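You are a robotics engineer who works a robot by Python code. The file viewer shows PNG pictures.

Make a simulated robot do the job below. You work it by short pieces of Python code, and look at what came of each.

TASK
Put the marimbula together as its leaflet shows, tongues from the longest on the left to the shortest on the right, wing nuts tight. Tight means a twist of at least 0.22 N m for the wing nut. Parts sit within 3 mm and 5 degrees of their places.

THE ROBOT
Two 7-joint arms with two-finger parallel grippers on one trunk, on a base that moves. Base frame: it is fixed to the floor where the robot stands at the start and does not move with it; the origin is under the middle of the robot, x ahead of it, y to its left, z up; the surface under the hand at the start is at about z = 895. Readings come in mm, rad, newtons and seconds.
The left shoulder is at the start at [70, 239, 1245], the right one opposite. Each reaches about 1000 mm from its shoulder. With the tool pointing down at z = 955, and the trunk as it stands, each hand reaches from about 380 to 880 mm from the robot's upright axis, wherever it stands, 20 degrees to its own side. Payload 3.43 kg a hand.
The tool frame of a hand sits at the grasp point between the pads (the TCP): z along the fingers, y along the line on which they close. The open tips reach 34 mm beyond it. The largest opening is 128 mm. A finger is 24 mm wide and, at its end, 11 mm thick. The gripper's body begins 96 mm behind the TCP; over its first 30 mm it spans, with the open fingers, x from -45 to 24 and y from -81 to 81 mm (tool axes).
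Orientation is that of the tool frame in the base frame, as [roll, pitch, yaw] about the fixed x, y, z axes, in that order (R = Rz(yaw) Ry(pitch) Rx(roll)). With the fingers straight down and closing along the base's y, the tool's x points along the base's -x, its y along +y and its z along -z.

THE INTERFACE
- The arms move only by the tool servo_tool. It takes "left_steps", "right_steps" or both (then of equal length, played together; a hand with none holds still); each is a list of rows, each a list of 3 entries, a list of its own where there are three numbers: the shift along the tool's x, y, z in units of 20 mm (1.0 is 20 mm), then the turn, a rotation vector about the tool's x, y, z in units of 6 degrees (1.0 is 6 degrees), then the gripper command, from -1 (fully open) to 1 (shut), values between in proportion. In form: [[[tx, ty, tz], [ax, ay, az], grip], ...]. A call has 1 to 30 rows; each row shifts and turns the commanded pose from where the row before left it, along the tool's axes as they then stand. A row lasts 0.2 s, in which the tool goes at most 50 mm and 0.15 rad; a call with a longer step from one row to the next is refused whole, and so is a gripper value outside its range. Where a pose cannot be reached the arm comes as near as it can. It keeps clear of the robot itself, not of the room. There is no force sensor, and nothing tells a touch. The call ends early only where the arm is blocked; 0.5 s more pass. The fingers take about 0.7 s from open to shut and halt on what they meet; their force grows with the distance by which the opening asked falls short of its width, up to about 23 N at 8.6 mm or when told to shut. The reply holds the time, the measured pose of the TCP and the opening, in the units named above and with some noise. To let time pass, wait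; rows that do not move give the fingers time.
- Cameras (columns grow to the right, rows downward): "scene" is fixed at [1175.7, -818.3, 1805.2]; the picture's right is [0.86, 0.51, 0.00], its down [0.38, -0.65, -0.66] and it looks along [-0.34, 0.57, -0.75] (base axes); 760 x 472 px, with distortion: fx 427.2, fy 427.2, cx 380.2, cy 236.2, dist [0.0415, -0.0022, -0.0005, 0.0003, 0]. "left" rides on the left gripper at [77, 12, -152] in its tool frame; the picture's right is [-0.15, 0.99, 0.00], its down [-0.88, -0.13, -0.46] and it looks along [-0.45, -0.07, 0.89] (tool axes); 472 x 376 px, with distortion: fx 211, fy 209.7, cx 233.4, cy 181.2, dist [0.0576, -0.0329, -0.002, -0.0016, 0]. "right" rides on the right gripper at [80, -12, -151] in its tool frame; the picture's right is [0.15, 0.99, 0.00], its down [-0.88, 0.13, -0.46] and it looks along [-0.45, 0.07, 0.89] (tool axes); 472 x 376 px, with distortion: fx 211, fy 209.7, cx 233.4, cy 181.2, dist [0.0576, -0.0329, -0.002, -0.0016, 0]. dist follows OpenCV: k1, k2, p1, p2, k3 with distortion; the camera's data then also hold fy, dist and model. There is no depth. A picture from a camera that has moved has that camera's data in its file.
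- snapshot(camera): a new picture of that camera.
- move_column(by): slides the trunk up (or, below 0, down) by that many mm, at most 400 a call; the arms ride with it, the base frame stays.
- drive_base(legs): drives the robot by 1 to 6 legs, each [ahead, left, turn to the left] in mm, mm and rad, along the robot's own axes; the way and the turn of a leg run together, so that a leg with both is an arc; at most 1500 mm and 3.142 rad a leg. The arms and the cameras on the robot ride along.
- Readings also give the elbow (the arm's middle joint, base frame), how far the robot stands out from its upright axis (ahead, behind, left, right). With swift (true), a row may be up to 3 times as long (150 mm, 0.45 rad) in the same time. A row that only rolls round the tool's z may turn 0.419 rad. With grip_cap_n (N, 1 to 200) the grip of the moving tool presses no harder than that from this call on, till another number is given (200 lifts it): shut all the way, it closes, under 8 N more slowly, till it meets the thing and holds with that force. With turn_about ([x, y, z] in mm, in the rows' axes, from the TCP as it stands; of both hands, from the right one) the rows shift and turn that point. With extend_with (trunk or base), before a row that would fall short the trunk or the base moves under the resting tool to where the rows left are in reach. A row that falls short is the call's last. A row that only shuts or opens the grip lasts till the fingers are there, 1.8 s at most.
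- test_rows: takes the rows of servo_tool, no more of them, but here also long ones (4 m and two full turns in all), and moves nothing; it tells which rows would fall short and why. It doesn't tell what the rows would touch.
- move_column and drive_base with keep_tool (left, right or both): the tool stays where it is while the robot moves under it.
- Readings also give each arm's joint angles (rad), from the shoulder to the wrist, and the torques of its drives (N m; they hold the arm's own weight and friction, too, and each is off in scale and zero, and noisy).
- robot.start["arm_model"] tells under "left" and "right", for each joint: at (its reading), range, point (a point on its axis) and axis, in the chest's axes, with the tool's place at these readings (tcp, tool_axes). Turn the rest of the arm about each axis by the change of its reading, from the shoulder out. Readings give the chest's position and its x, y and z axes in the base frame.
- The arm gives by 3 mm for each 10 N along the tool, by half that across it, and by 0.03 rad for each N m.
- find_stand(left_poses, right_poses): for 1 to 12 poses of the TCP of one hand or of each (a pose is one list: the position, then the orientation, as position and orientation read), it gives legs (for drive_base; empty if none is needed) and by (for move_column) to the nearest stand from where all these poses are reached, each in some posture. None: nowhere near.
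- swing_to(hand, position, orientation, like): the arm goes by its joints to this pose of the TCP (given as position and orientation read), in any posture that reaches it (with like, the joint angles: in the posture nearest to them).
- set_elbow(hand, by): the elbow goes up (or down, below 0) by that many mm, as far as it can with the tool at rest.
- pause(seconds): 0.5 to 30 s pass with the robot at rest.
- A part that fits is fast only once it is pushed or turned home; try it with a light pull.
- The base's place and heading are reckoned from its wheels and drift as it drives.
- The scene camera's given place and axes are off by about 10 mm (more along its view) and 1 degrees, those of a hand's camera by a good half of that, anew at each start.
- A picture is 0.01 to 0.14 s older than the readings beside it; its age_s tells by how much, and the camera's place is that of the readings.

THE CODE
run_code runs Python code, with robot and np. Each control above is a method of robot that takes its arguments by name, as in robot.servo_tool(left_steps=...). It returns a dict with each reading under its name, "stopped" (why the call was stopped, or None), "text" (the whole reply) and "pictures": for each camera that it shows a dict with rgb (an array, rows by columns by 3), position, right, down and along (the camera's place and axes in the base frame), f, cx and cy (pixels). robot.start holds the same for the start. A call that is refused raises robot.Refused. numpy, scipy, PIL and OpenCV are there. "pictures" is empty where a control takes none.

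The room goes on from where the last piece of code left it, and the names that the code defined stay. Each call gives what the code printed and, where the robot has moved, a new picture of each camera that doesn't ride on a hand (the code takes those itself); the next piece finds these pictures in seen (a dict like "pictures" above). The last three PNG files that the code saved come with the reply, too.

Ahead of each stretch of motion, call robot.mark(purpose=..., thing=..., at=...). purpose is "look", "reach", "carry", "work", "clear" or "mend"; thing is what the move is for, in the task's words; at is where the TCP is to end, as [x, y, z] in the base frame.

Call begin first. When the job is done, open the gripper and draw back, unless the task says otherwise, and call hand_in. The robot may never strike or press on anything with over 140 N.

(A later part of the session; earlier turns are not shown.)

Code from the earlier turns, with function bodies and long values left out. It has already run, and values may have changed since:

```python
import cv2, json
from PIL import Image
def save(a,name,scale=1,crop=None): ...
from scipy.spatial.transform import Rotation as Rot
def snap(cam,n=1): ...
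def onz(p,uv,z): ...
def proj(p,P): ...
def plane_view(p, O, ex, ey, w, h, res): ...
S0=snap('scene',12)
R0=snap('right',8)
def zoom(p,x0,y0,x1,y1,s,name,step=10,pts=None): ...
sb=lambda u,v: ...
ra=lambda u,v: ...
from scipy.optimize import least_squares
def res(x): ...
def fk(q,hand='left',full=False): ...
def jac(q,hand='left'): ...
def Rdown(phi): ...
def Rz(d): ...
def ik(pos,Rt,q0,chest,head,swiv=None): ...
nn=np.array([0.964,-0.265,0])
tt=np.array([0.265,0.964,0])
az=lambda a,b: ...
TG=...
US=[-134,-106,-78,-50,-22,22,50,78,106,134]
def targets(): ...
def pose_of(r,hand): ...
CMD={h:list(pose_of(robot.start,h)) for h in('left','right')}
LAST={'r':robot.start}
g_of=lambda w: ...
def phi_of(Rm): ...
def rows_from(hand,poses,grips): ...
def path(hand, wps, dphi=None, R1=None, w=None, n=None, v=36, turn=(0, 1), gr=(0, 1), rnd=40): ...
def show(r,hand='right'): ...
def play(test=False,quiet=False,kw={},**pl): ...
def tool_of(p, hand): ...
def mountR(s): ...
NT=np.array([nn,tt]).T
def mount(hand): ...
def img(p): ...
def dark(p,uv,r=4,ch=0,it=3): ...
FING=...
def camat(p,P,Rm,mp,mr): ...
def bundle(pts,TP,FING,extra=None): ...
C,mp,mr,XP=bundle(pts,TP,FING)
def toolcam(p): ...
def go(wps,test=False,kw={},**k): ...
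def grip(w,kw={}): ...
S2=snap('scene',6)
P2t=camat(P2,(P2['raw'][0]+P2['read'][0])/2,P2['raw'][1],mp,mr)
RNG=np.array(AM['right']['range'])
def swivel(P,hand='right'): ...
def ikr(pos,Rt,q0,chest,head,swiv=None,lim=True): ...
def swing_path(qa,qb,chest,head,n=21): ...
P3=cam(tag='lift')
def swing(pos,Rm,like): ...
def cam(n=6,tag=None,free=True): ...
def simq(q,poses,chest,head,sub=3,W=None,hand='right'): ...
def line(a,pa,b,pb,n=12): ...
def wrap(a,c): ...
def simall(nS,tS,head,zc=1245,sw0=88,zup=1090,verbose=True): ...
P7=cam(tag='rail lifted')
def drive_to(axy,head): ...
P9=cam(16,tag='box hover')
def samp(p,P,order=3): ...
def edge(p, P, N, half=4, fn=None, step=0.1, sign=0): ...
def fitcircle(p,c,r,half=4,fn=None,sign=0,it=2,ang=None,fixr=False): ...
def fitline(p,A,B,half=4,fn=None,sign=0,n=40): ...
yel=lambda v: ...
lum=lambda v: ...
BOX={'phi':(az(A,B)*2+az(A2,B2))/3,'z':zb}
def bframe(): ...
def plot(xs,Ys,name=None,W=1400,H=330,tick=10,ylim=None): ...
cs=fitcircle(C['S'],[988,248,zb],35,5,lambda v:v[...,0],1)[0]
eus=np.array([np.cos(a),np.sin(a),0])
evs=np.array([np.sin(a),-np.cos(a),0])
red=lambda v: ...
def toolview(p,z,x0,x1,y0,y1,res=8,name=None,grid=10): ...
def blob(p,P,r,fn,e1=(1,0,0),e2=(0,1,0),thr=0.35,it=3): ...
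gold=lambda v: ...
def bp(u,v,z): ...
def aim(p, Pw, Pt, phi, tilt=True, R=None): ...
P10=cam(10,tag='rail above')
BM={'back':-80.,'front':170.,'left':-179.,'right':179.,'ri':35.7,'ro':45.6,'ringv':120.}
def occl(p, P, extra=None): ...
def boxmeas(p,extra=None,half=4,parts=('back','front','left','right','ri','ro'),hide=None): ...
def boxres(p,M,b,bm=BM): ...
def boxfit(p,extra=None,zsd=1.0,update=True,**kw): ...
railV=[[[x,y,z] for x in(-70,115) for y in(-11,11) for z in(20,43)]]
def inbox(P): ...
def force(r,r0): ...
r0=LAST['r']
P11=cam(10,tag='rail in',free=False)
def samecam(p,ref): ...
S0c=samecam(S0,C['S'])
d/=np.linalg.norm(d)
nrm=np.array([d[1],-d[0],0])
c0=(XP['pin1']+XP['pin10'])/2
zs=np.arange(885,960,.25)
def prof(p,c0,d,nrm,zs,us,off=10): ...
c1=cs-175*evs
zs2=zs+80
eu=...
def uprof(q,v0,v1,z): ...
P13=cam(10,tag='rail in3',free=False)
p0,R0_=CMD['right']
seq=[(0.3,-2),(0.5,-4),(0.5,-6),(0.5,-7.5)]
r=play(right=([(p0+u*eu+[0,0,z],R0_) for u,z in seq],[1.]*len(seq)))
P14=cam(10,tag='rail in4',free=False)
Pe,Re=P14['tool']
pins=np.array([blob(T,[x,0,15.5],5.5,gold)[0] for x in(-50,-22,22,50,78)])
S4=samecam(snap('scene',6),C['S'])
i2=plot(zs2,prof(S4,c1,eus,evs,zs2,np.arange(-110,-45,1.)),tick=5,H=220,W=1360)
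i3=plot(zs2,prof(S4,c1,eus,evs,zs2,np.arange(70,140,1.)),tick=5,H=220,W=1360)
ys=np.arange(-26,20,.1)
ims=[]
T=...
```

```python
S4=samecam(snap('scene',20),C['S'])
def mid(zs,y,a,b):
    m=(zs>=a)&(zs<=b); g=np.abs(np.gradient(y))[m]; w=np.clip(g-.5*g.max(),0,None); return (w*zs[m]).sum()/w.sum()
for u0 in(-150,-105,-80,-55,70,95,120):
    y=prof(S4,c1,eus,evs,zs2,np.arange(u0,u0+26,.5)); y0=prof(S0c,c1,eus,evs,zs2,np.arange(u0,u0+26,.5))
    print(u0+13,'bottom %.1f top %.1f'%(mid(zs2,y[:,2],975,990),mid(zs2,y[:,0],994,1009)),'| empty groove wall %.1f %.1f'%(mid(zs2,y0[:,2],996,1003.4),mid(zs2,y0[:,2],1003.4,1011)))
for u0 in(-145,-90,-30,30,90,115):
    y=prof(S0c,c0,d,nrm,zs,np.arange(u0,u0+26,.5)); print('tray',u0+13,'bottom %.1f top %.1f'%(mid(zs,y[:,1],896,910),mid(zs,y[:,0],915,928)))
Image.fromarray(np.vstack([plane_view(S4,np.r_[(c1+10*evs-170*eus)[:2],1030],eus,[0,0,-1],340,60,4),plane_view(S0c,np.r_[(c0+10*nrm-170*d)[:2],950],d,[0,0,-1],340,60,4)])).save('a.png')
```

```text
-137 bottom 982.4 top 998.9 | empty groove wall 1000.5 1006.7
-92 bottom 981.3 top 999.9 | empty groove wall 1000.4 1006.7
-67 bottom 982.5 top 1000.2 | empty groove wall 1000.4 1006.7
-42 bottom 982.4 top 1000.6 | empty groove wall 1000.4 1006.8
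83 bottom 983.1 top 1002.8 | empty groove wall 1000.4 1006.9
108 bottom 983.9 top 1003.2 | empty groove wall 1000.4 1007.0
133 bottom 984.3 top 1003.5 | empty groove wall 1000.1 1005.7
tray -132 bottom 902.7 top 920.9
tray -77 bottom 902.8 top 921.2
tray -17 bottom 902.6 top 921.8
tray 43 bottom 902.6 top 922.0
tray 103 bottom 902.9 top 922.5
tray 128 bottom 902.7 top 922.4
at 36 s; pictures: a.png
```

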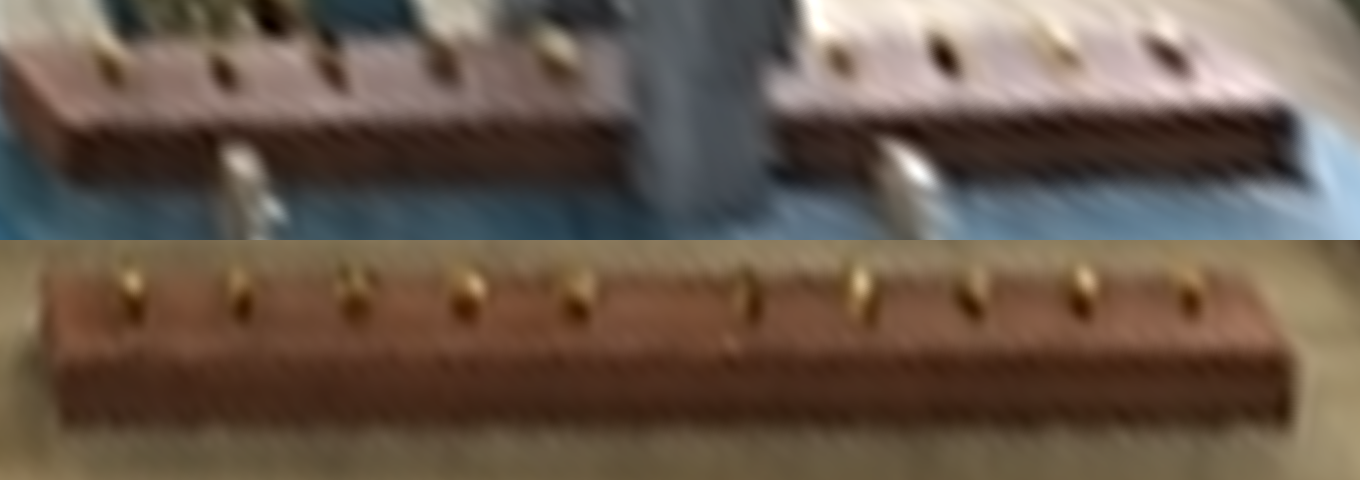

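```python
rb=lambda v:v[...,0]-v[...,2]
for p in(P10,P11,P13,P14):
    T=toolcam(p); zt=p['tool'][0][2]-p['box'][2]
    a0=fitline(T,[20,-24.5,zt],[104,-24.5,zt],3.5,rb,-1,n=80); a1=fitline(T,[18,-10,22],[104,-10,22],2.5,lambda v:v[...,0],1,n=80); a2=fitline(T,[18,10,22],[104,10,22],2.5,rb,-1,n=80)
    print(p['tag'],[(round(a[0][1],2),round(a[1][1],2),round(az(a[0],a[1]),2),round(a[2],2)) for a in(a0,a1,a2)])
BP=[P9,P10,P11,P14]
def calib(BP,verbose=True):
    n=len(BP)
    def build(x):
        m_p=mp+x[:3]; m_r=Rot.from_rotvec(x[3:6]).as_matrix()@mr; bm=dict(BM); bm['ri']+=x[10]; bm['ro']+=x[11]; bm['front']+=x[12]; bm['back']+=x[13]
        cs_=[camat(p,p['tool'][0]+x[16+6*i:19+6*i],Rot.from_rotvec(x[19+6*i:22+6*i]).as_matrix()@p['tool'][1],m_p,m_r) for i,p in enumerate(BP)]
        return m_p,m_r,bm,cs_
    b0=np.r_[BOX['ring'][:2],BOX['z'],BOX['phi']]
    def res(x):
        m_p,m_r,bm,cs_=build(x); r=[]
        for p,c_ in zip(BP,cs_):
            for (k,uv) in p['boxM']:
                b=b0+x[6:10]+[0,0,x[14] if k in('ri','ro') else 0,0]
                r+=list(boxres(c_,[(k,uv)],b,bm)[0]/0.3)
        T=camat(R0,np.zeros(3),np.eye(3),m_p,m_r)
        r+=list(((proj(T,np.array([f[0] for f in FING],float))-np.array([f[1] for f in FING]))/0.6).ravel())
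        r+=list(x[:3]/1.0)+list(x[3:6]/0.004)+list(x[10:12]/1.)+list(x[12:14]/0.3)+[x[14]/0.7,x[15]]
        for i in range(n): r+=list(x[16+6*i:19+6*i]/0.7)+list(x[19+6*i:22+6*i]/0.001)
        return np.array(r)
    s=least_squares(res,np.zeros(16+6*n),loss='soft_l1',x_scale='jac'); sd=np.sqrt(np.diag(np.linalg.inv(s.jac.T@s.jac)))
    print('dpos',s.x[:3],sd[:3],'drot deg',np.degrees(s.x[3:6]),np.degrees(sd[3:6]),'box',b0+s.x[6:10],'dims',s.x[10:15],'cost',s.cost,len(s.fun))
    return build(s.x)
m_p,m_r,bm,cs_=calib(BP)
```

```text
rail above [(np.float64(-23.49), np.float64(-23.72), np.float64(-0.16), np.float64(0.04)), (np.float64(-10.25), np.float64(-9.69), np.float64(0.37), np.float64(0.12)), (np.float64(10.4), np.float64(10.57), np.float64(0.11), np.float64(0.04))]
rail in [(np.float64(-25.25), np.float64(-24.87), np.float64(0.26), np.float64(0.07)), (np.float64(-10.14), np.float64(-9.95), np.float64(0.13), np.float64(0.06)), (np.float64(10.46), np.float64(10.62), np.float64(0.11), np.float64(0.03))]
rail in3 [(np.float64(-25.29), np.float64(-25.06), np.float64(0.16), np.float64(0.06)), (np.float64(-10.14), np.float64(-9.97), np.float64(0.11), np.float64(0.06)), (np.float64(10.46), np.float64(10.67), np.float64(0.14), np.float64(0.03))]
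rail in4 [(np.float64(-25.29), np.float64(-25.06), np.float64(0.16), np.float64(0.06)), (np.float64(-10.14), np.float64(-9.97), np.float64(0.11), np.float64(0.06)), (np.float64(10.46), np.float64(10.67), np.float64(0.14), np.float64(0.03))]
dpos [ 0.178 -0.474  0.172] [0.382 0.43  0.745] drot deg [-0.137 -0.077  0.018] [0.063 0.053 0.18 ] box [990.196 242.113 984.531  65.396] dims [ 0.142 -0.083  0.258  0.07   0.515] cost 57.215923551651215 704
at 36 s; pictures: none, as the robot has not moved
```

```python
db=XP['barH3']-XP['barH1']; db[2]=0; db/=np.linalg.norm(db); nb_=np.array([db[1],-db[0],0]); cb=XP['barH2']
for u0 in(-160,-105,-50,5,60,100,135):
    y=prof(S0c,cb,db,nb_,zs,np.arange(u0,u0+26,.5),12); print('bar',u0+13,'bottom %.1f top %.1f'%(mid(zs,y[:,1],894,910),mid(zs,y[:,0],911,926)))
# pins of the rail in the scene picture, now
zoom(S4,425,100,515,155,15,'a.png',5,pts=[proj(S4,np.r_[(c1+1.75*eus+1.2*evs+u*eus+v*evs)[:2],z]) for u in(-155,153) for v in(-10,10) for z in(985.5,999.5)])
Sd=samecam(S2,C['S'])
d2=np.array([np.cos(np.radians(74.6)),np.sin(np.radians(74.6)),0]); n2=np.array([d2[1],-d2[0],0])
for u0 in(-145,-90,-40,70,95,120):
    y=prof(Sd,np.array([445.6,-215,0]),d2,n2,zs,np.arange(u0,u0+26,.5)); print('tray2',u0+13,'bottom %.1f top %.1f'%(mid(zs,y[:,1],896,910),mid(zs,y[:,0],915,928)))
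```

```text
bar -147 bottom 901.5 top 917.3
bar -92 bottom 901.5 top 917.3
bar -37 bottom 901.6 top 917.2
bar 18 bottom 901.8 top 917.2
bar 73 bottom 901.8 top 917.3
bar 113 bottom 902.0 top 917.7
bar 148 bottom 901.8 top 918.0
tray2 -132 bottom 902.1 top 920.0
tray2 -77 bottom 903.1 top 920.3
tray2 -27 bottom 902.8 top 920.9
tray2 83 bottom 902.6 top 921.6
tray2 108 bottom 902.2 top 921.6
tray2 133 bottom 902.6 top 921.7
at 36 s; pictures: a.png
```

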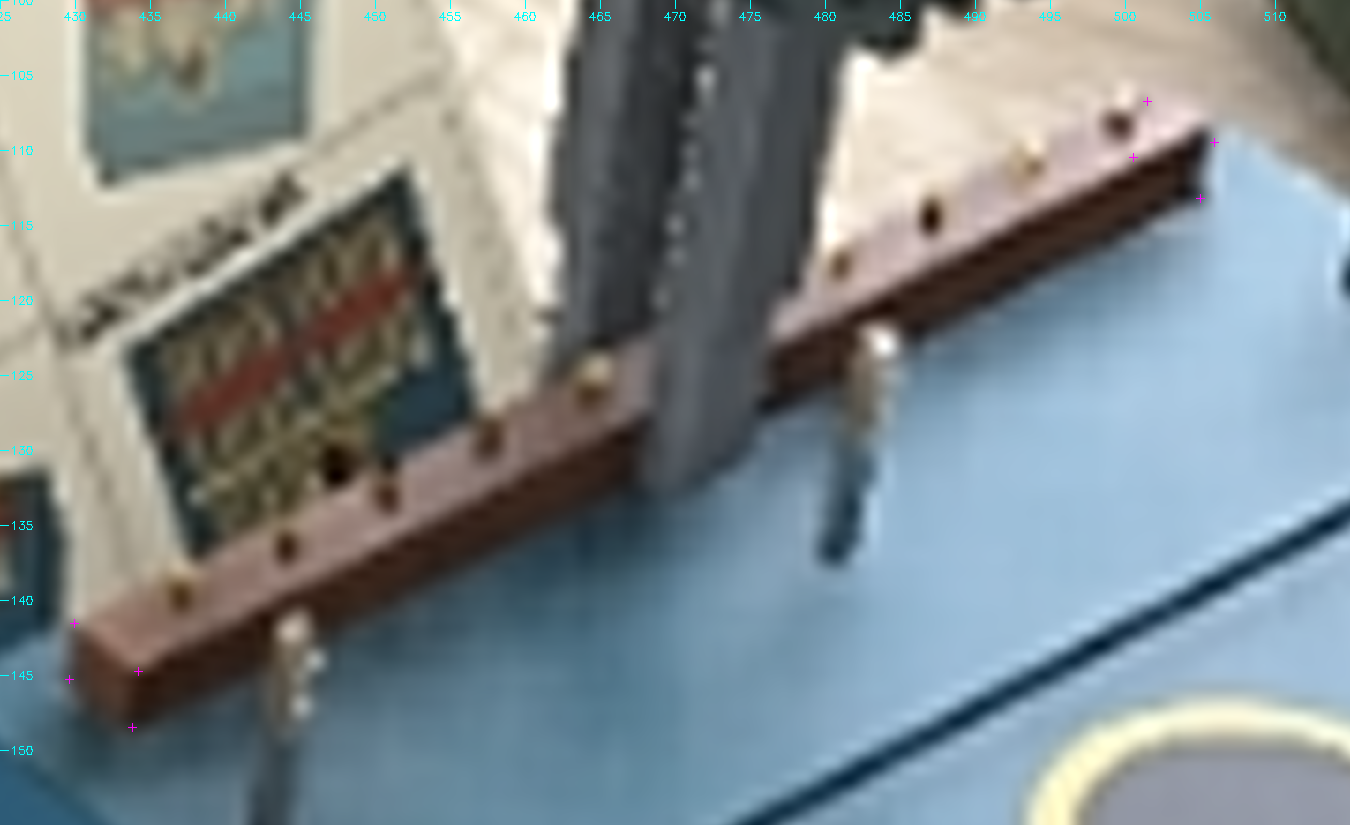

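```python
robot.mark(purpose='clear',thing='pin rail (back bridge)',at=[830,312,1026])
p0,R0_=CMD['right']
r=play(right=([(p0+[0,0,z],R0_) for z in(4,7.5,7.5,7.5,7.5)],[1,1,g_of(32),g_of(32),g_of(32)])); print('F',force(r,r0))
P15=cam(10,tag='rail released',free=False); boxfit(P15,railV,zsd=3)
Pe,Re=P15['tool']; T=toolcam(P15); pins=np.array([blob(T,[x,0,15.5],5.5,gold)[0] for x in(-50,-22,22,50,78)])
print(pins[:,0].round(2),inbox(Pe+pins@Re.T).round(2).tolist(),'tcp above box',Pe[2]-BOX['z'])
S5=samecam(snap('scene',12),C['S'])
for u0 in(-150,-105,-80,-55,70,95,120):
    y=prof(S5,c1,eus,evs,zs2,np.arange(u0,u0+26,.5)); print(u0+13,'bottom %.1f top %.1f'%(mid(zs2,y[:,2],975,990),mid(zs2,y[:,0],992,1009)))
Image.fromarray(np.hstack([zoom(q,195,120,285,200,7,None) for q in(P14,P15)])).save('a.png')
```

```text
t=37.3 right [ 830.2  312.6 1023.8] phi 65.49 err [ 0.   1.  -1.3] [-0.01  0.21 -0.38] w 32.1 stopped None
  q [1.751, 0.305, -1.784, 1.653, -1.414, 1.398, 0.302] elbow [753.2, -15.1, 1313.9] chest z 1246.5 tq [26.0, -1.25, 8.05, 0.7, 0.15, 0.13, 0.02]
F [ 2.8 -0.6  3.1]
cam-derived err [-0.2 -1.6 -2.2] [ 0.12  0.09 -0.3 ]
box [990.41 241.43 983.83  65.15] {'back': (15, -0.03, 0.1), 'front': (14, -0.26, 0.08), 'ri': (60, 0.15, 0.16), 'ro': (59, -0.14, 0.13)}
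[-46.68 -18.69  25.38  52.9   80.79] [[-50.65, -53.96, 23.98], [-22.66, -54.06, 24.0], [21.4, -54.67, 24.02], [48.93, -54.59, 24.03], [76.82, -54.59, 24.04]] tcp above box 39.50488063872865
-137 bottom 982.4 top 998.5
-92 bottom 981.6 top 998.6
-67 bottom 982.6 top 998.8
-42 bottom 982.6 top 998.7
83 bottom 982.3 top 999.4
108 bottom 982.5 top 999.3
133 bottom 982.7 top 999.5
at 37 s; pictures: scene, a.png
```

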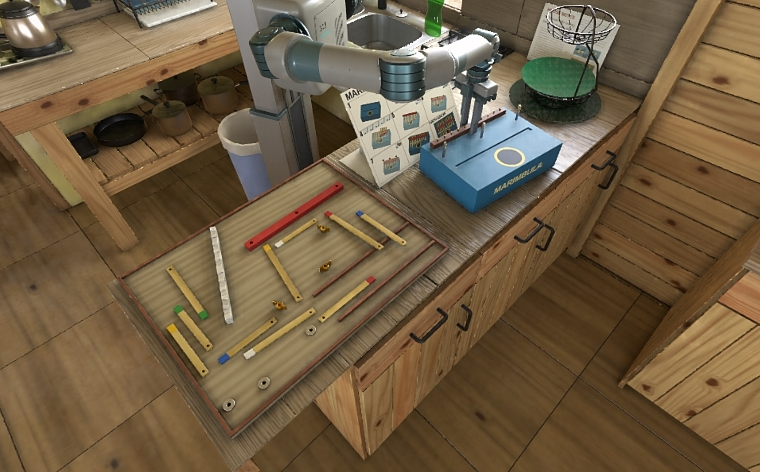

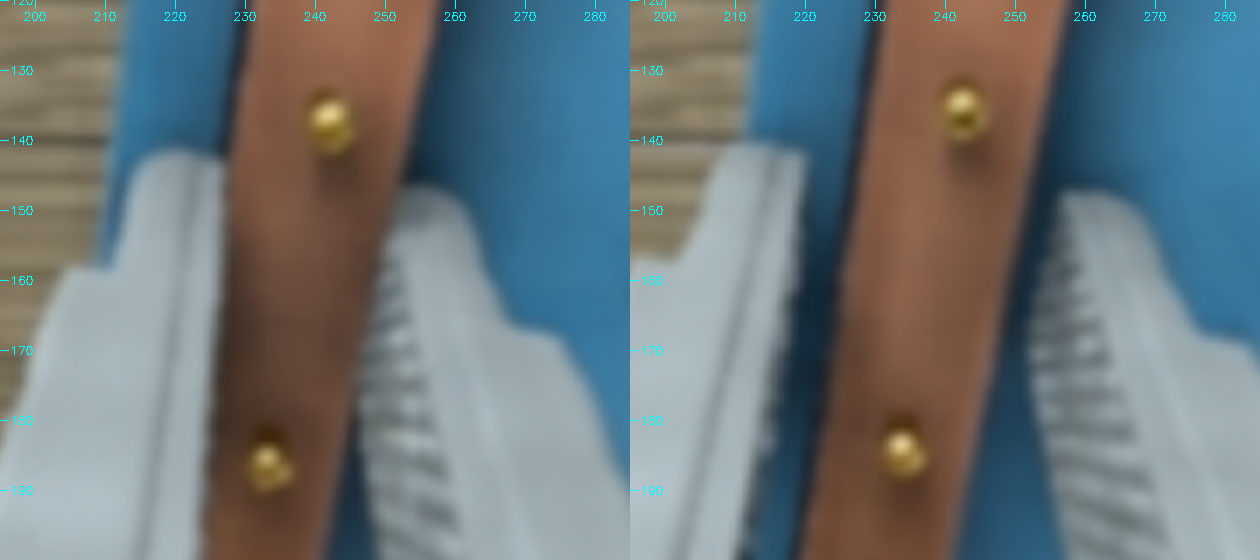

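```python
def chest_now():
    r=LAST['r']; A=np.array(r['chest axes']); head=np.degrees(np.arctan2(A[0,1],A[0,0]))
    p,_=fk(r['right_joint angles'],'right'); return np.array(r['right_position'])-Rz(head)@p,head
def check(pl,q=None,verbose=True):
    ch,head=chest_now(); q=LAST['r']['right_joint angles'] if q is None else q
    tr=simq(q,pl[0],ch,head,2); mar=np.minimum(tr[:,:7]-RNG[:,0],RNG[:,1]-tr[:,:7]).min(0)
    if verbose: print('rows',len(tr),'end q',tr[-1,:7].round(2),'margin J%d %.2f'%(mar.argmin()+1,mar.min()),'max step %.2f'%np.abs(np.diff(np.vstack([q,tr[:,:7]]),axis=0)).max(),'elbow z',tr[:,9].min().round(0),tr[:,9].max().round(0))
    return tr,mar.min()
# scene frame -> present odometry frame
def s2w(P):
    P=np.asarray(P,float); return (P-np.r_[(cs+1.75*eus+1.0*evs)[:2],0])@Rz(65.37-66.09).T+np.r_[990.2,242.1,-0.8]
def simseq(q,start=0):
    ch,head=chest_now(); cur=(CMD['right'][0]+[0,0,60],66)
    seq=[('comb',[470,-460,948],-38),('comb pl',bp(0,60,1026),66)]
    for (k,(h,t)),u in zip(TG.items(),US):
        h=np.array(h);t=np.array(t);d=(t-h)/np.linalg.norm(t-h)
        seq+=[(k,[*(h+81*d),936],wrap(az(t,h),-10)),(k+' pl',bp(u,28,1032),156)]
    seq+=[('bar',[522,-200,940],76),('bar pl',bp(0,0,1040),66),('wA',[777,-483,936],0),('s3',bp(156,0,1055),66),('n3',[673,-468,940],0),('s3',bp(156,0,1060),66)]
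    via=750*nn+150*tt+[0,0,1080]; q=simq(q,[(cur[0],Rdown(66))],ch,head)[-1,:7]
    for n,pos,ph in seq[start:]:
        pos=np.array(pos,float); pos=pos if pos[2]>1000 else s2w(pos); up=np.r_[pos[:2],1085 if pos[2]>1000 else 1000]; pm=(cur[1]+ph)/2
        tr=simq(q,line(cur[0],cur[1],via,pm,8)+line(via,pm,up,ph,8)+line(up,ph,pos,ph,4)+line(pos,ph,up,ph,4),ch,head,2)
        q=tr[-1,:7]; cur=(up,ph); mar=np.minimum(tr[:,:7]-RNG[:,0],RNG[:,1]-tr[:,:7]).min(0)
        print('%-8s'%n,tr[19,:7].round(2),'elbow',(tr[19,7:10]@NT).round(0),round(tr[19,9]),'margin J%d %.2f'%(mar.argmin()+1,mar.min()))
simseq(LAST['r']['right_joint angles'])
```

```text
comb     [ 2.04  2.28 -1.8   1.86 -1.83  1.79  0.38] elbow [ 239. -287.] 1118 margin J6 0.10
comb pl  [ 1.74  0.31 -1.82  1.31 -1.36  1.42 -0.05] elbow [732. 185.] 1305 margin J6 0.10
R1       [ 1.86  1.5  -2.09  2.11 -1.67  1.36  0.97] elbow [ 535. -250.] 1244 margin J4 0.37
R1 pl    [ 1.78  0.63 -1.81  1.79 -1.43  1.43 -1.47] elbow [731.  46.] 1312 margin J4 0.37
Y2       [ 2.05  1.94 -2.05  1.86 -1.74  1.59  0.55] elbow [ 372. -302.] 1169 margin J6 0.24
Y2 pl    [ 1.78  0.57 -1.82  1.72 -1.41  1.42 -1.47] elbow [734.  74.] 1315 margin J6 0.25
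G3       [ 1.99  2.27 -1.76  1.59 -1.84  1.71 -3.38] elbow [ 238. -291.] 1132 margin J7 -0.37
G3 pl    [ 1.8   0.49 -1.86  1.65 -1.37  1.38 -1.48] elbow [734. 104.] 1325 margin J7 -0.13
B4       [ 1.92  1.29 -2.2   2.02 -1.61  1.27  1.11] elbow [ 599. -201.] 1273 margin J3 0.36
B4 pl    [ 1.79  0.43 -1.86  1.57 -1.36  1.38 -1.5 ] elbow [734. 133.] 1324 margin J4 0.41
W5       [ 1.97  1.6  -2.17  1.16 -1.5   1.39 -1.53] elbow [ 497. -270.] 1231 margin J6 0.33
W5 pl    [ 1.79  0.36 -1.86  1.49 -1.34  1.38 -1.52] elbow [732. 161.] 1324 margin J6 0.33
R6       [ 2.06  1.42 -2.36  1.45 -1.46  1.28  1.95] elbow [ 556. -236.] 1264 margin J3 0.20
R6 pl    [ 1.77  0.26 -1.85  1.34 -1.32  1.4  -1.56] elbow [726. 207.] 1318 margin J3 0.27
Y7       [ 2.33  1.84 -2.11  0.85 -1.85  1.6  -0.54] elbow [ 428. -290.] 1170 margin J6 0.09
Y7 pl    [ 1.78  0.18 -1.88  1.23 -1.28  1.39 -1.6 ] elbow [717. 238.] 1321 margin J6 0.09
G8       [ 2.36  2.05 -1.92  1.2  -2.03  1.78 -0.44] elbow [ 364. -289.] 1114 margin J6 -0.00
G8 pl    [ 1.78  0.1  -1.93  1.11 -1.22  1.38 -1.65] elbow [706. 271.] 1322 margin J6 -0.01
B9       [ 2.29  1.69 -2.36  0.99 -1.6   1.47 -1.84] elbow [ 473. -279.] 1206 margin J3 0.21
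B9 pl    [ 1.77  0.01 -1.95  0.97 -1.19  1.39 -1.71] elbow [692. 304.] 1316 margin J6 0.21
W10      [ 2.32  2.17 -2.17  2.29 -1.83  1.87 -0.96] elbow [ 320. -280.] 1080 margin J6 0.00
W10 pl   [ 1.75 -0.08 -1.97  0.79 -1.14  1.41 -1.79] elbow [674. 341.] 1307 margin J6 0.05
bar      [ 2.37  2.2  -2.24  2.53 -1.81  1.94 -0.76] elbow [ 317. -272.] 1062 margin J4 -0.04
bar pl   [ 1.97  0.23 -2.13  1.49 -1.11  1.18  0.03] elbow [706. 204.] 1392 margin J4 -0.02
wA       [ 2.28  1.41 -2.71  1.13 -1.28  1.23 -0.26] elbow [ 551. -239.] 1274 margin J3 -0.14
s3       [ 1.82 -0.16 -2.08  0.75 -1.    1.4  -0.22] elbow [652. 366.] 1330 margin J3 -0.10
n3       [ 2.72  1.96 -2.4   1.5  -1.95  1.82 -0.21] elbow [ 437. -270.] 1104 margin J3 -0.10
s3       [ 1.84 -0.17 -2.11  0.75 -0.95  1.39 -0.23] elbow [649. 368.] 1336 margin J3 -0.21
at 37 s; pictures: none, as the robot has not moved
```

```python
eu,ev=bframe()
robot.mark(purpose='reach',thing='comb (front bridge)',at=[470,-465,950])
p0=CMD['right'][0]
pl=path('right',[p0+[0,0,65],bp(-170,-20,1105)],w=44,gr=(0.3,1)); check(pl)
r=play(right=pl)
P16=cam(10,tag='left end'); boxfit(P16,zsd=3,parts=('back','front','left','ri','ro'))
save(P16,'a.png',2.5)
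eu,ev=bframe()
def boxview(p,z,u0,u1,v0,v1,res=6,name=None,grid=10):
    eu,ev=bframe(); im=np.ascontiguousarray(plane_view(p,bp(u0,v0,z),eu,ev,u1-u0,v1-v0,res))
    for x in np.arange(np.ceil(u0/grid)*grid,u1,grid):
        u=int(round((x-u0)*res)); cv2.line(im,(u,0),(u,10),(255,255,255),1); cv2.putText(im,'%d'%x,(u-14,22),0,0.38,(255,255,255),1)
    for y in np.arange(np.ceil(v0/grid)*grid,v1,grid):
        v=int(round((y-v0)*res)); cv2.line(im,(0,v),(10,v),(255,255,255),1); cv2.putText(im,'%d'%y,(12,v+4),0,0.38,(255,255,255),1)
    if name: Image.fromarray(im).save(name)
    return im
boxview(P16,BOX['z'],-195,-40,-90,80,6,'b.png')
ch,head=chest_now(); qe,e,P,sw=ikr(CMD['right'][0],CMD['right'][1],np.array(r['right_joint angles']),ch,head,90); print(qe,P[3],r['right_elbow'])
```

```text
rows 9 end q [ 1.9   0.7  -1.74  1.97 -1.32  1.52  0.22] margin J6 0.49 max step 0.07 elbow z 1318.0 1353.0
t=39.6 right [ 790.4  146.6 1103.5] phi 65.55 err [-1.5  0.6 -1.5] [ 0.21  0.12 -0.32] w 44.4 stopped None
  q [1.902, 0.703, -1.749, 1.981, -1.33, 1.503, 0.232] elbow [688.9, -180.8, 1355.9] chest z 1247.5 tq [23.77, -3.27, 9.25, -0.92, -0.06, 0.2, -0.04]
cam-derived err [-2.2 -1.4 -0.2] [ 0.27  0.15 -0.2 ]
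box [990.18 242.28 983.93  65.44] {'back': (20, 0.09, 0.12), 'front': (27, -0.09, 0.14), 'left': (28, -1.06, 0.09), 'ri': (20, 0.02, 0.09), 'ro': (23, -0.27, 0.21)}
[ 1.747  0.709 -1.538  1.97  -1.389  1.655  0.251] [ 702.675 -178.498 1306.988] [688.9, -180.8, 1355.9]
at 40 s; pictures: scene, a.png, b.png
```

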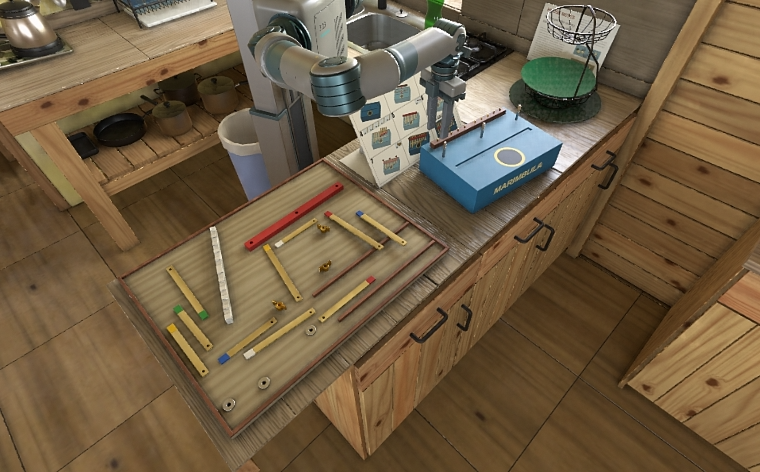

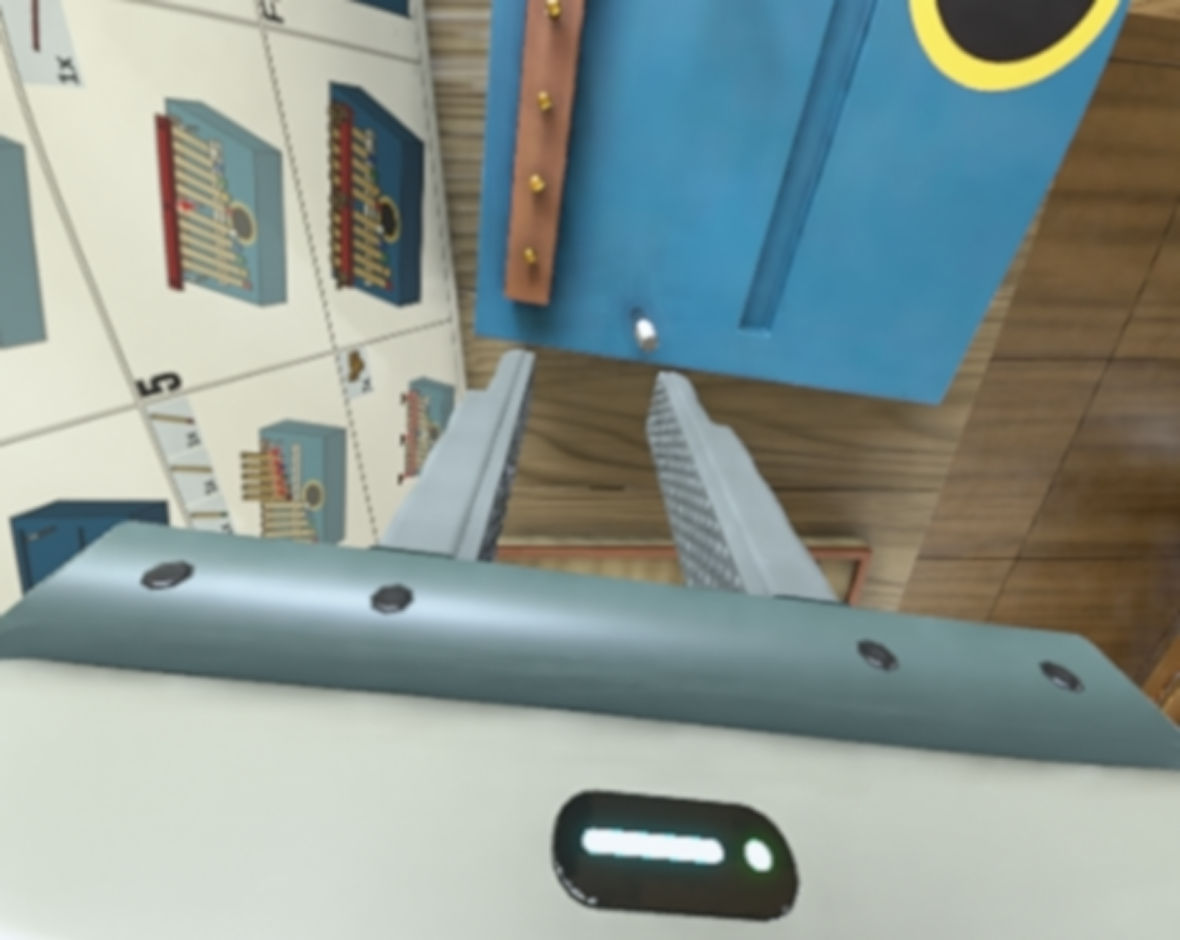

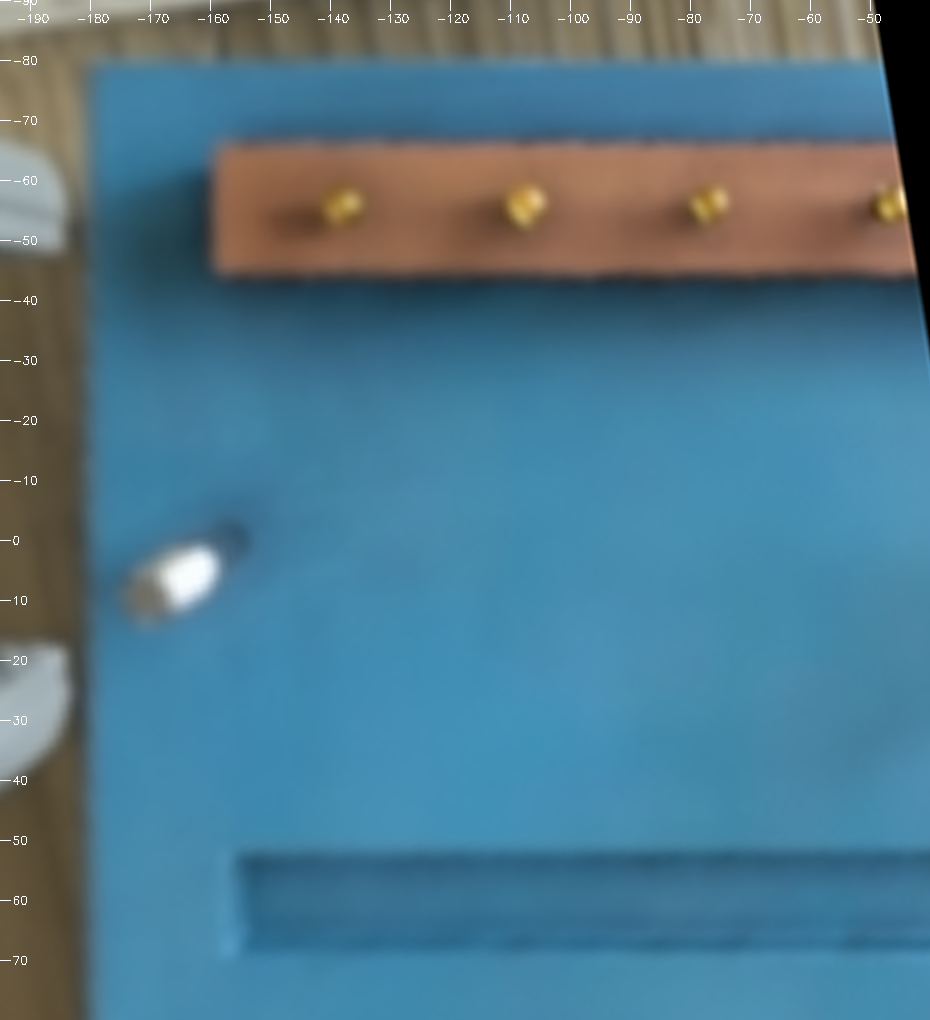

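```python
BM['left']=-180.;BM['right']=180.
mp=m_p.copy(); mr=m_r.copy()
e1=onz(C['S'],sb(562,68),924); e2=onz(C['S'],sb(651,572),924); print(e1,e2,np.linalg.norm(e1-e2),onz(C['R'],ra(693,166),924))
e1,e2=s2w(e1),s2w(e2); cc_=(e1+e2)/2; phc=az(e1,e2); print(cc_,phc)
r=robot.set_elbow(hand='right',by=-52); LAST['r']=r; show(r)
via=750*nn+130*tt+[0,0,1075]
pl=path('right',[via,np.r_[cc_[:2],1030]],dphi=phc-phi_of(CMD['right'][1]),rnd=200); check(pl); play(test=True,right=pl)
```

```text
[ 360.428 -367.314  924.   ] [ 602.542 -560.608  924.   ] 309.80902436524326 [ 357.691 -366.119  924.   ]
[ 474.23  -467.071  923.2  ] -39.32239774548413
t=40.8 right [ 789.9  146.5 1103.6] phi 65.55 err [-2.   0.5 -1.4] [ 0.07  0.11 -0.32] w 44.4 stopped None
  q [1.747, 0.71, -1.532, 1.981, -1.391, 1.655, 0.264] elbow [704.5, -180.9, 1308.0] chest z 1245.5 tq [23.61, -2.46, 8.89, 0.15, -0.09, 0.01, -0.03]
rows 22 end q [ 1.74  2.2  -1.54  1.86 -1.62  1.76  0.46] margin J6 0.24 max step 0.09 elbow z 1204.0 1304.0
22 every row is in reach
at 41 s; pictures: scene
```

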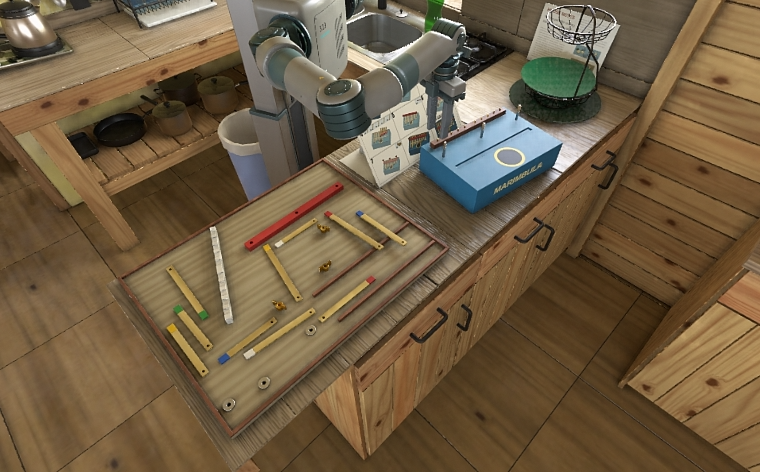

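```python
r=play(right=pl)
P17=cam(10,tag='comb hover'); save(P17,'a.png',2.5)
def dirview(p,c,phi,z,a0,a1,b0,b1,res=6,name=None,grid=10):
    e1=np.array([np.cos(np.radians(phi)),np.sin(np.radians(phi)),0]); e2=np.array([e1[1],-e1[0],0])
    im=np.ascontiguousarray(plane_view(p,np.r_[c[:2],z]+a0*e1+b0*e2,e1,e2,a1-a0,b1-b0,res))
    for x in np.arange(np.ceil(a0/grid)*grid,a1,grid):
        u=int(round((x-a0)*res)); cv2.line(im,(u,0),(u,10),(255,255,255),1); cv2.putText(im,'%d'%x,(u-14,22),0,0.38,(255,255,255),1)
    for y in np.arange(np.ceil(b0/grid)*grid,b1,grid):
        v=int(round((y-b0)*res)); cv2.line(im,(0,v),(10,v),(255,255,255),1); cv2.putText(im,'%d'%y,(12,v+4),0,0.38,(255,255,255),1)
    if name: Image.fromarray(im).save(name)
    return im
dirview(P17,cc_,phc,923,-140,130,-30,30,5,'b.png')
```

```text
t=46.4 right [ 469.8 -464.5 1029.4] phi -39.36 err [-4.4  2.6 -0.6] [ 0.25  0.28 -0.04] w 44.4 stopped None
  q [1.644, 2.208, -1.545, 1.869, -1.588, 1.67, 0.475] elbow [149.1, -359.4, 1237.2] chest z 1251.3 tq [-7.96, -2.87, 9.63, 1.6, -0.01, 0.22, 0.09]
cam-derived err [-3.6  0.7 -1.6] [ 0.19  0.19 -0.1 ]
at 46 s; pictures: scene, a.png, b.png
```

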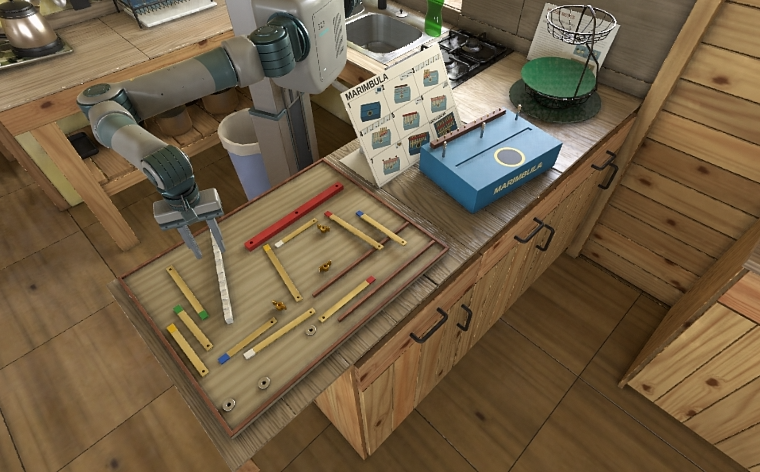

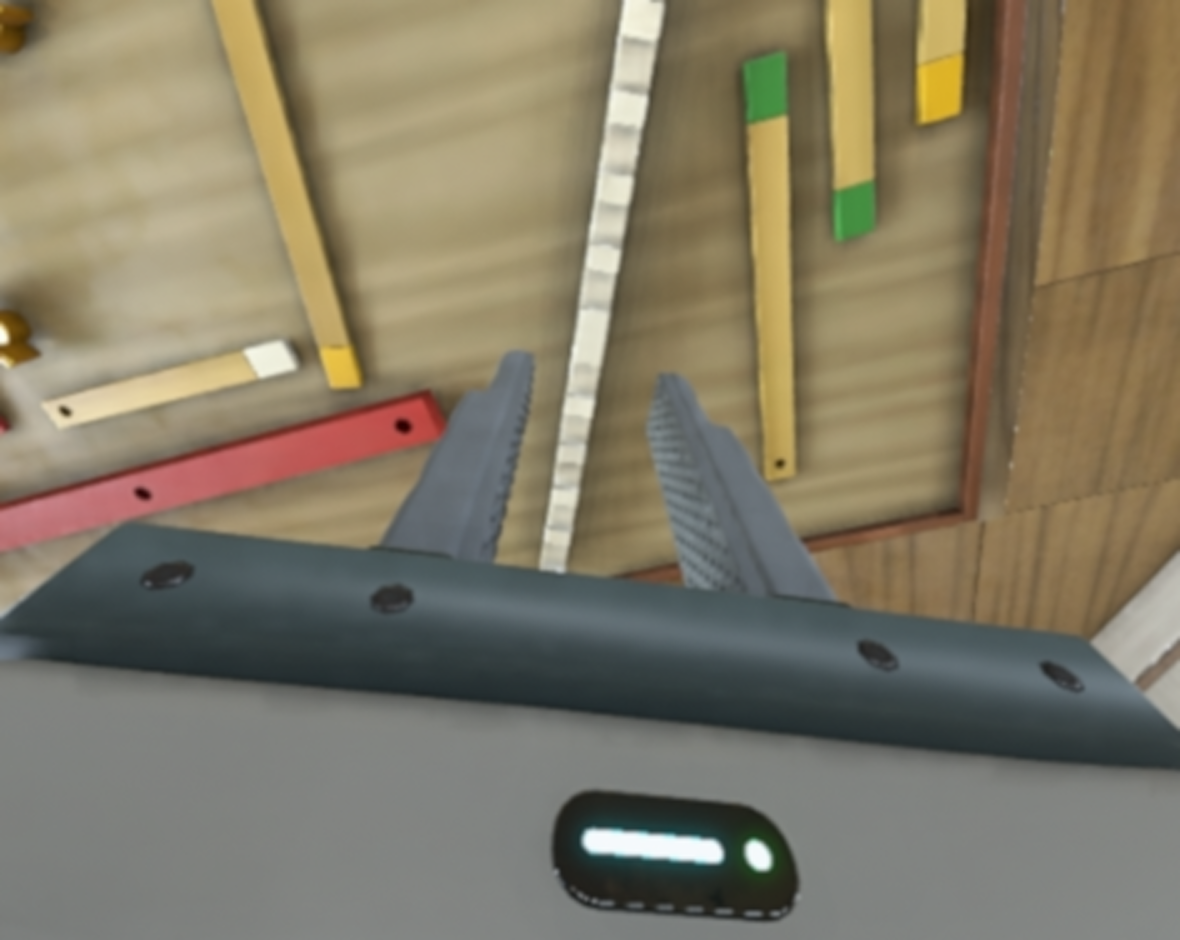

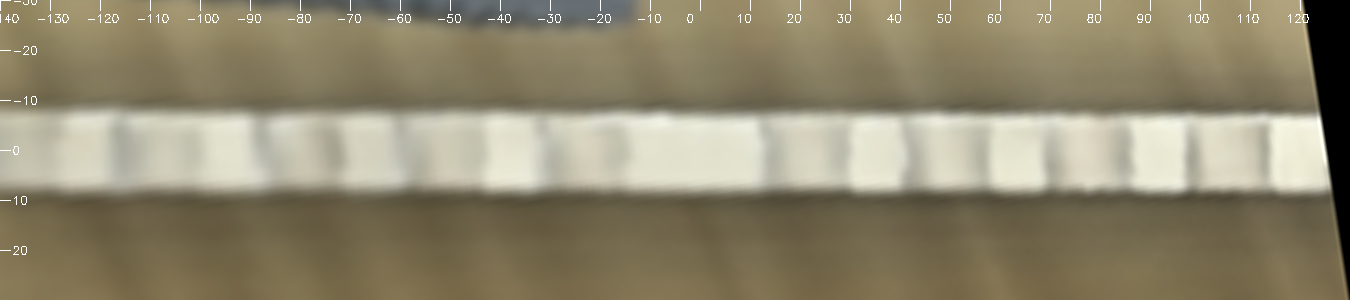

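```python
e1=np.array([np.cos(np.radians(phc)),np.sin(np.radians(phc)),0]); e2=np.array([e1[1],-e1[0],0]); c3=np.r_[cc_[:2],924]
blue=lambda v:v[...,2]
la1=fitline(P17,c3-100*e1-7*e2,c3+110*e1-7*e2,3,blue,-1); la2=fitline(P17,c3-100*e1+7*e2,c3+110*e1+7*e2,3,blue,1)
A_=(la1[0]+la2[0])/2;B_=(la1[1]+la2[1])/2; phc2=az(A_,B_); cen=A_+(B_-A_)*(100-0.8)/210; print(la1,la2,phc2,cen)
pos,Rm=aim(P17,np.r_[cen[:2],949],[0,0,0],phc2,tilt=False)
robot.mark(purpose='reach',thing='comb (front bridge)',at=list(pos))
pl=path('right',[pos+[0,0,45],pos],R1=Rm,w=32,v=18); check(pl)
r=play(right=pl)
P18=cam(8,tag='comb pre'); toolview(P18,24,-70,115,-25,25,7.5,'a.png')
```

```text
(array([ 401.689, -397.82 ,  924.   ]), array([ 563.864, -531.235,  924.   ]), np.float64(0.07625393527930421), np.int64(40)) (array([ 391.976, -409.678,  924.   ]), array([ 554.257, -542.963,  924.   ]), np.float64(0.13029177231296912), np.int64(40)) -39.419926662246326 [ 473.466 -466.741  924.   ]
rows 7 end q [ 1.69  2.2  -1.78  1.84 -1.67  1.49  0.47] margin J6 0.35 max step 0.05 elbow z 1215.0 1232.0
t=48.2 right [ 473.2 -466.   949.2] phi -39.30 err [-2.3  1.6 -0.4] [0.18 0.08 0.05] w 32.7 stopped None
  q [1.696, 2.208, -1.785, 1.848, -1.672, 1.485, 0.468] elbow [152.8, -361.1, 1217.7] chest z 1255.3 tq [-7.37, -3.94, 8.98, 2.09, -0.17, 0.11, -0.07]
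cam-derived err [-4.1  0.9 -0.7] [0.05 0.18 0.04]
at 48 s; pictures: scene, a.png
```

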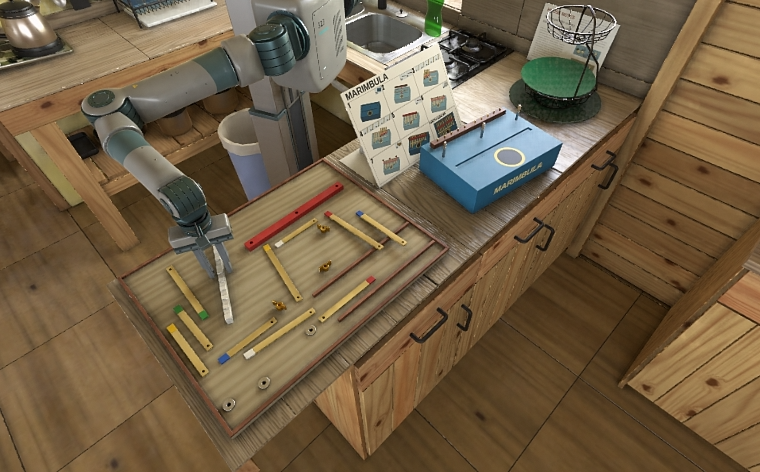

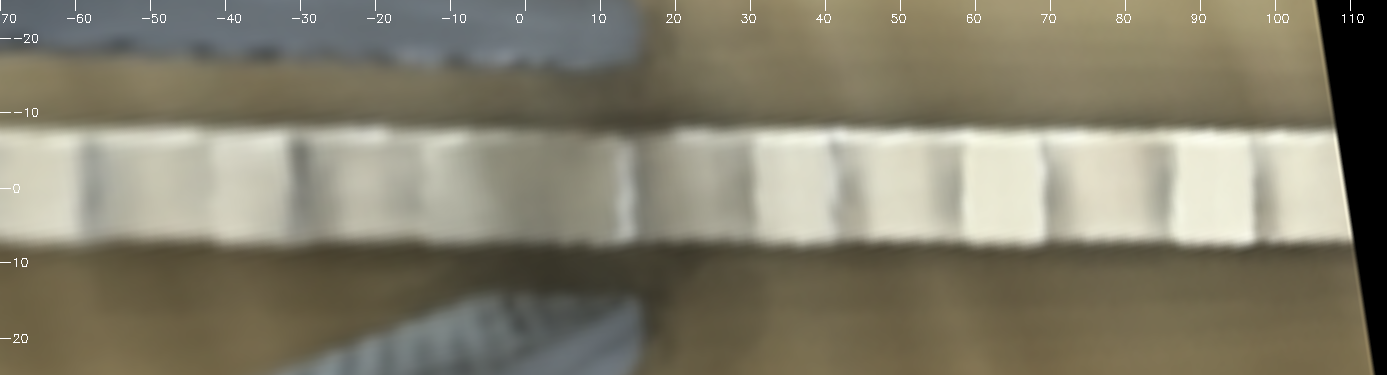

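```python
robot.mark(purpose='carry',thing='comb (front bridge)',at=list(bp(0,60,1027)))
r=grip(0); P19=cam(8,tag='comb gripped')
p0=CMD['right'][0]
pl=path('right',[p0+[0,0,110],790*nn+100*tt+[0,0,1100],bp(0,60,1100),bp(0,60,1060)],dphi=BOX['phi']-phi_of(CMD['right'][1]),rnd=120,turn=(0.08,0.8)); tr,m=check(pl); play(test=True,right=pl)
if m>0.1:
    r=play(right=pl)
    P20=cam(10,tag='comb over'); save(P20,'a.png',2.5)
    Image.fromarray(np.vstack([toolview(q,24,-70,115,-20,20,7.5) for q in(P19,P20)])).save('b.png')
```

```text
t=48.9 right [ 472.8 -465.9  948.9] phi -39.30 err [-2.7  1.7 -0.7] [0.18 0.08 0.05] w 13.2 stopped None
  q [1.696, 2.21, -1.787, 1.848, -1.672, 1.484, 0.466] elbow [152.8, -361.1, 1217.7] chest z 1255.3 tq [-9.05, -4.72, 9.64, 2.01, -0.19, 0.24, 0.12]
cam-derived err [-4.5  1.  -1. ] [0.04 0.15 0.04]
rows 30 end q [ 1.59  0.31 -1.5   1.3  -1.57  1.66 -0.03] margin J6 0.26 max step 0.10 elbow z 1221.0 1286.0
30 every row is in reach
t=56.3 right [ 933.3  268.9 1057.2] phi 65.26 err [-2.3  1.7 -2.8] [ 0.04 -0.05 -0.18] w 13.1 stopped None
  q [1.581, 0.321, -1.442, 1.319, -1.595, 1.698, -0.014] elbow [755.1, -22.4, 1252.2] chest z 1244.0 tq [31.74, -0.81, 9.29, 2.09, -0.04, 0.32, -0.07]
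cam-derived err [-2.4 -1.1 -2.4] [ 0.12 -0.09 -0.1 ]
at 56 s; pictures: scene, a.png, b.png
```

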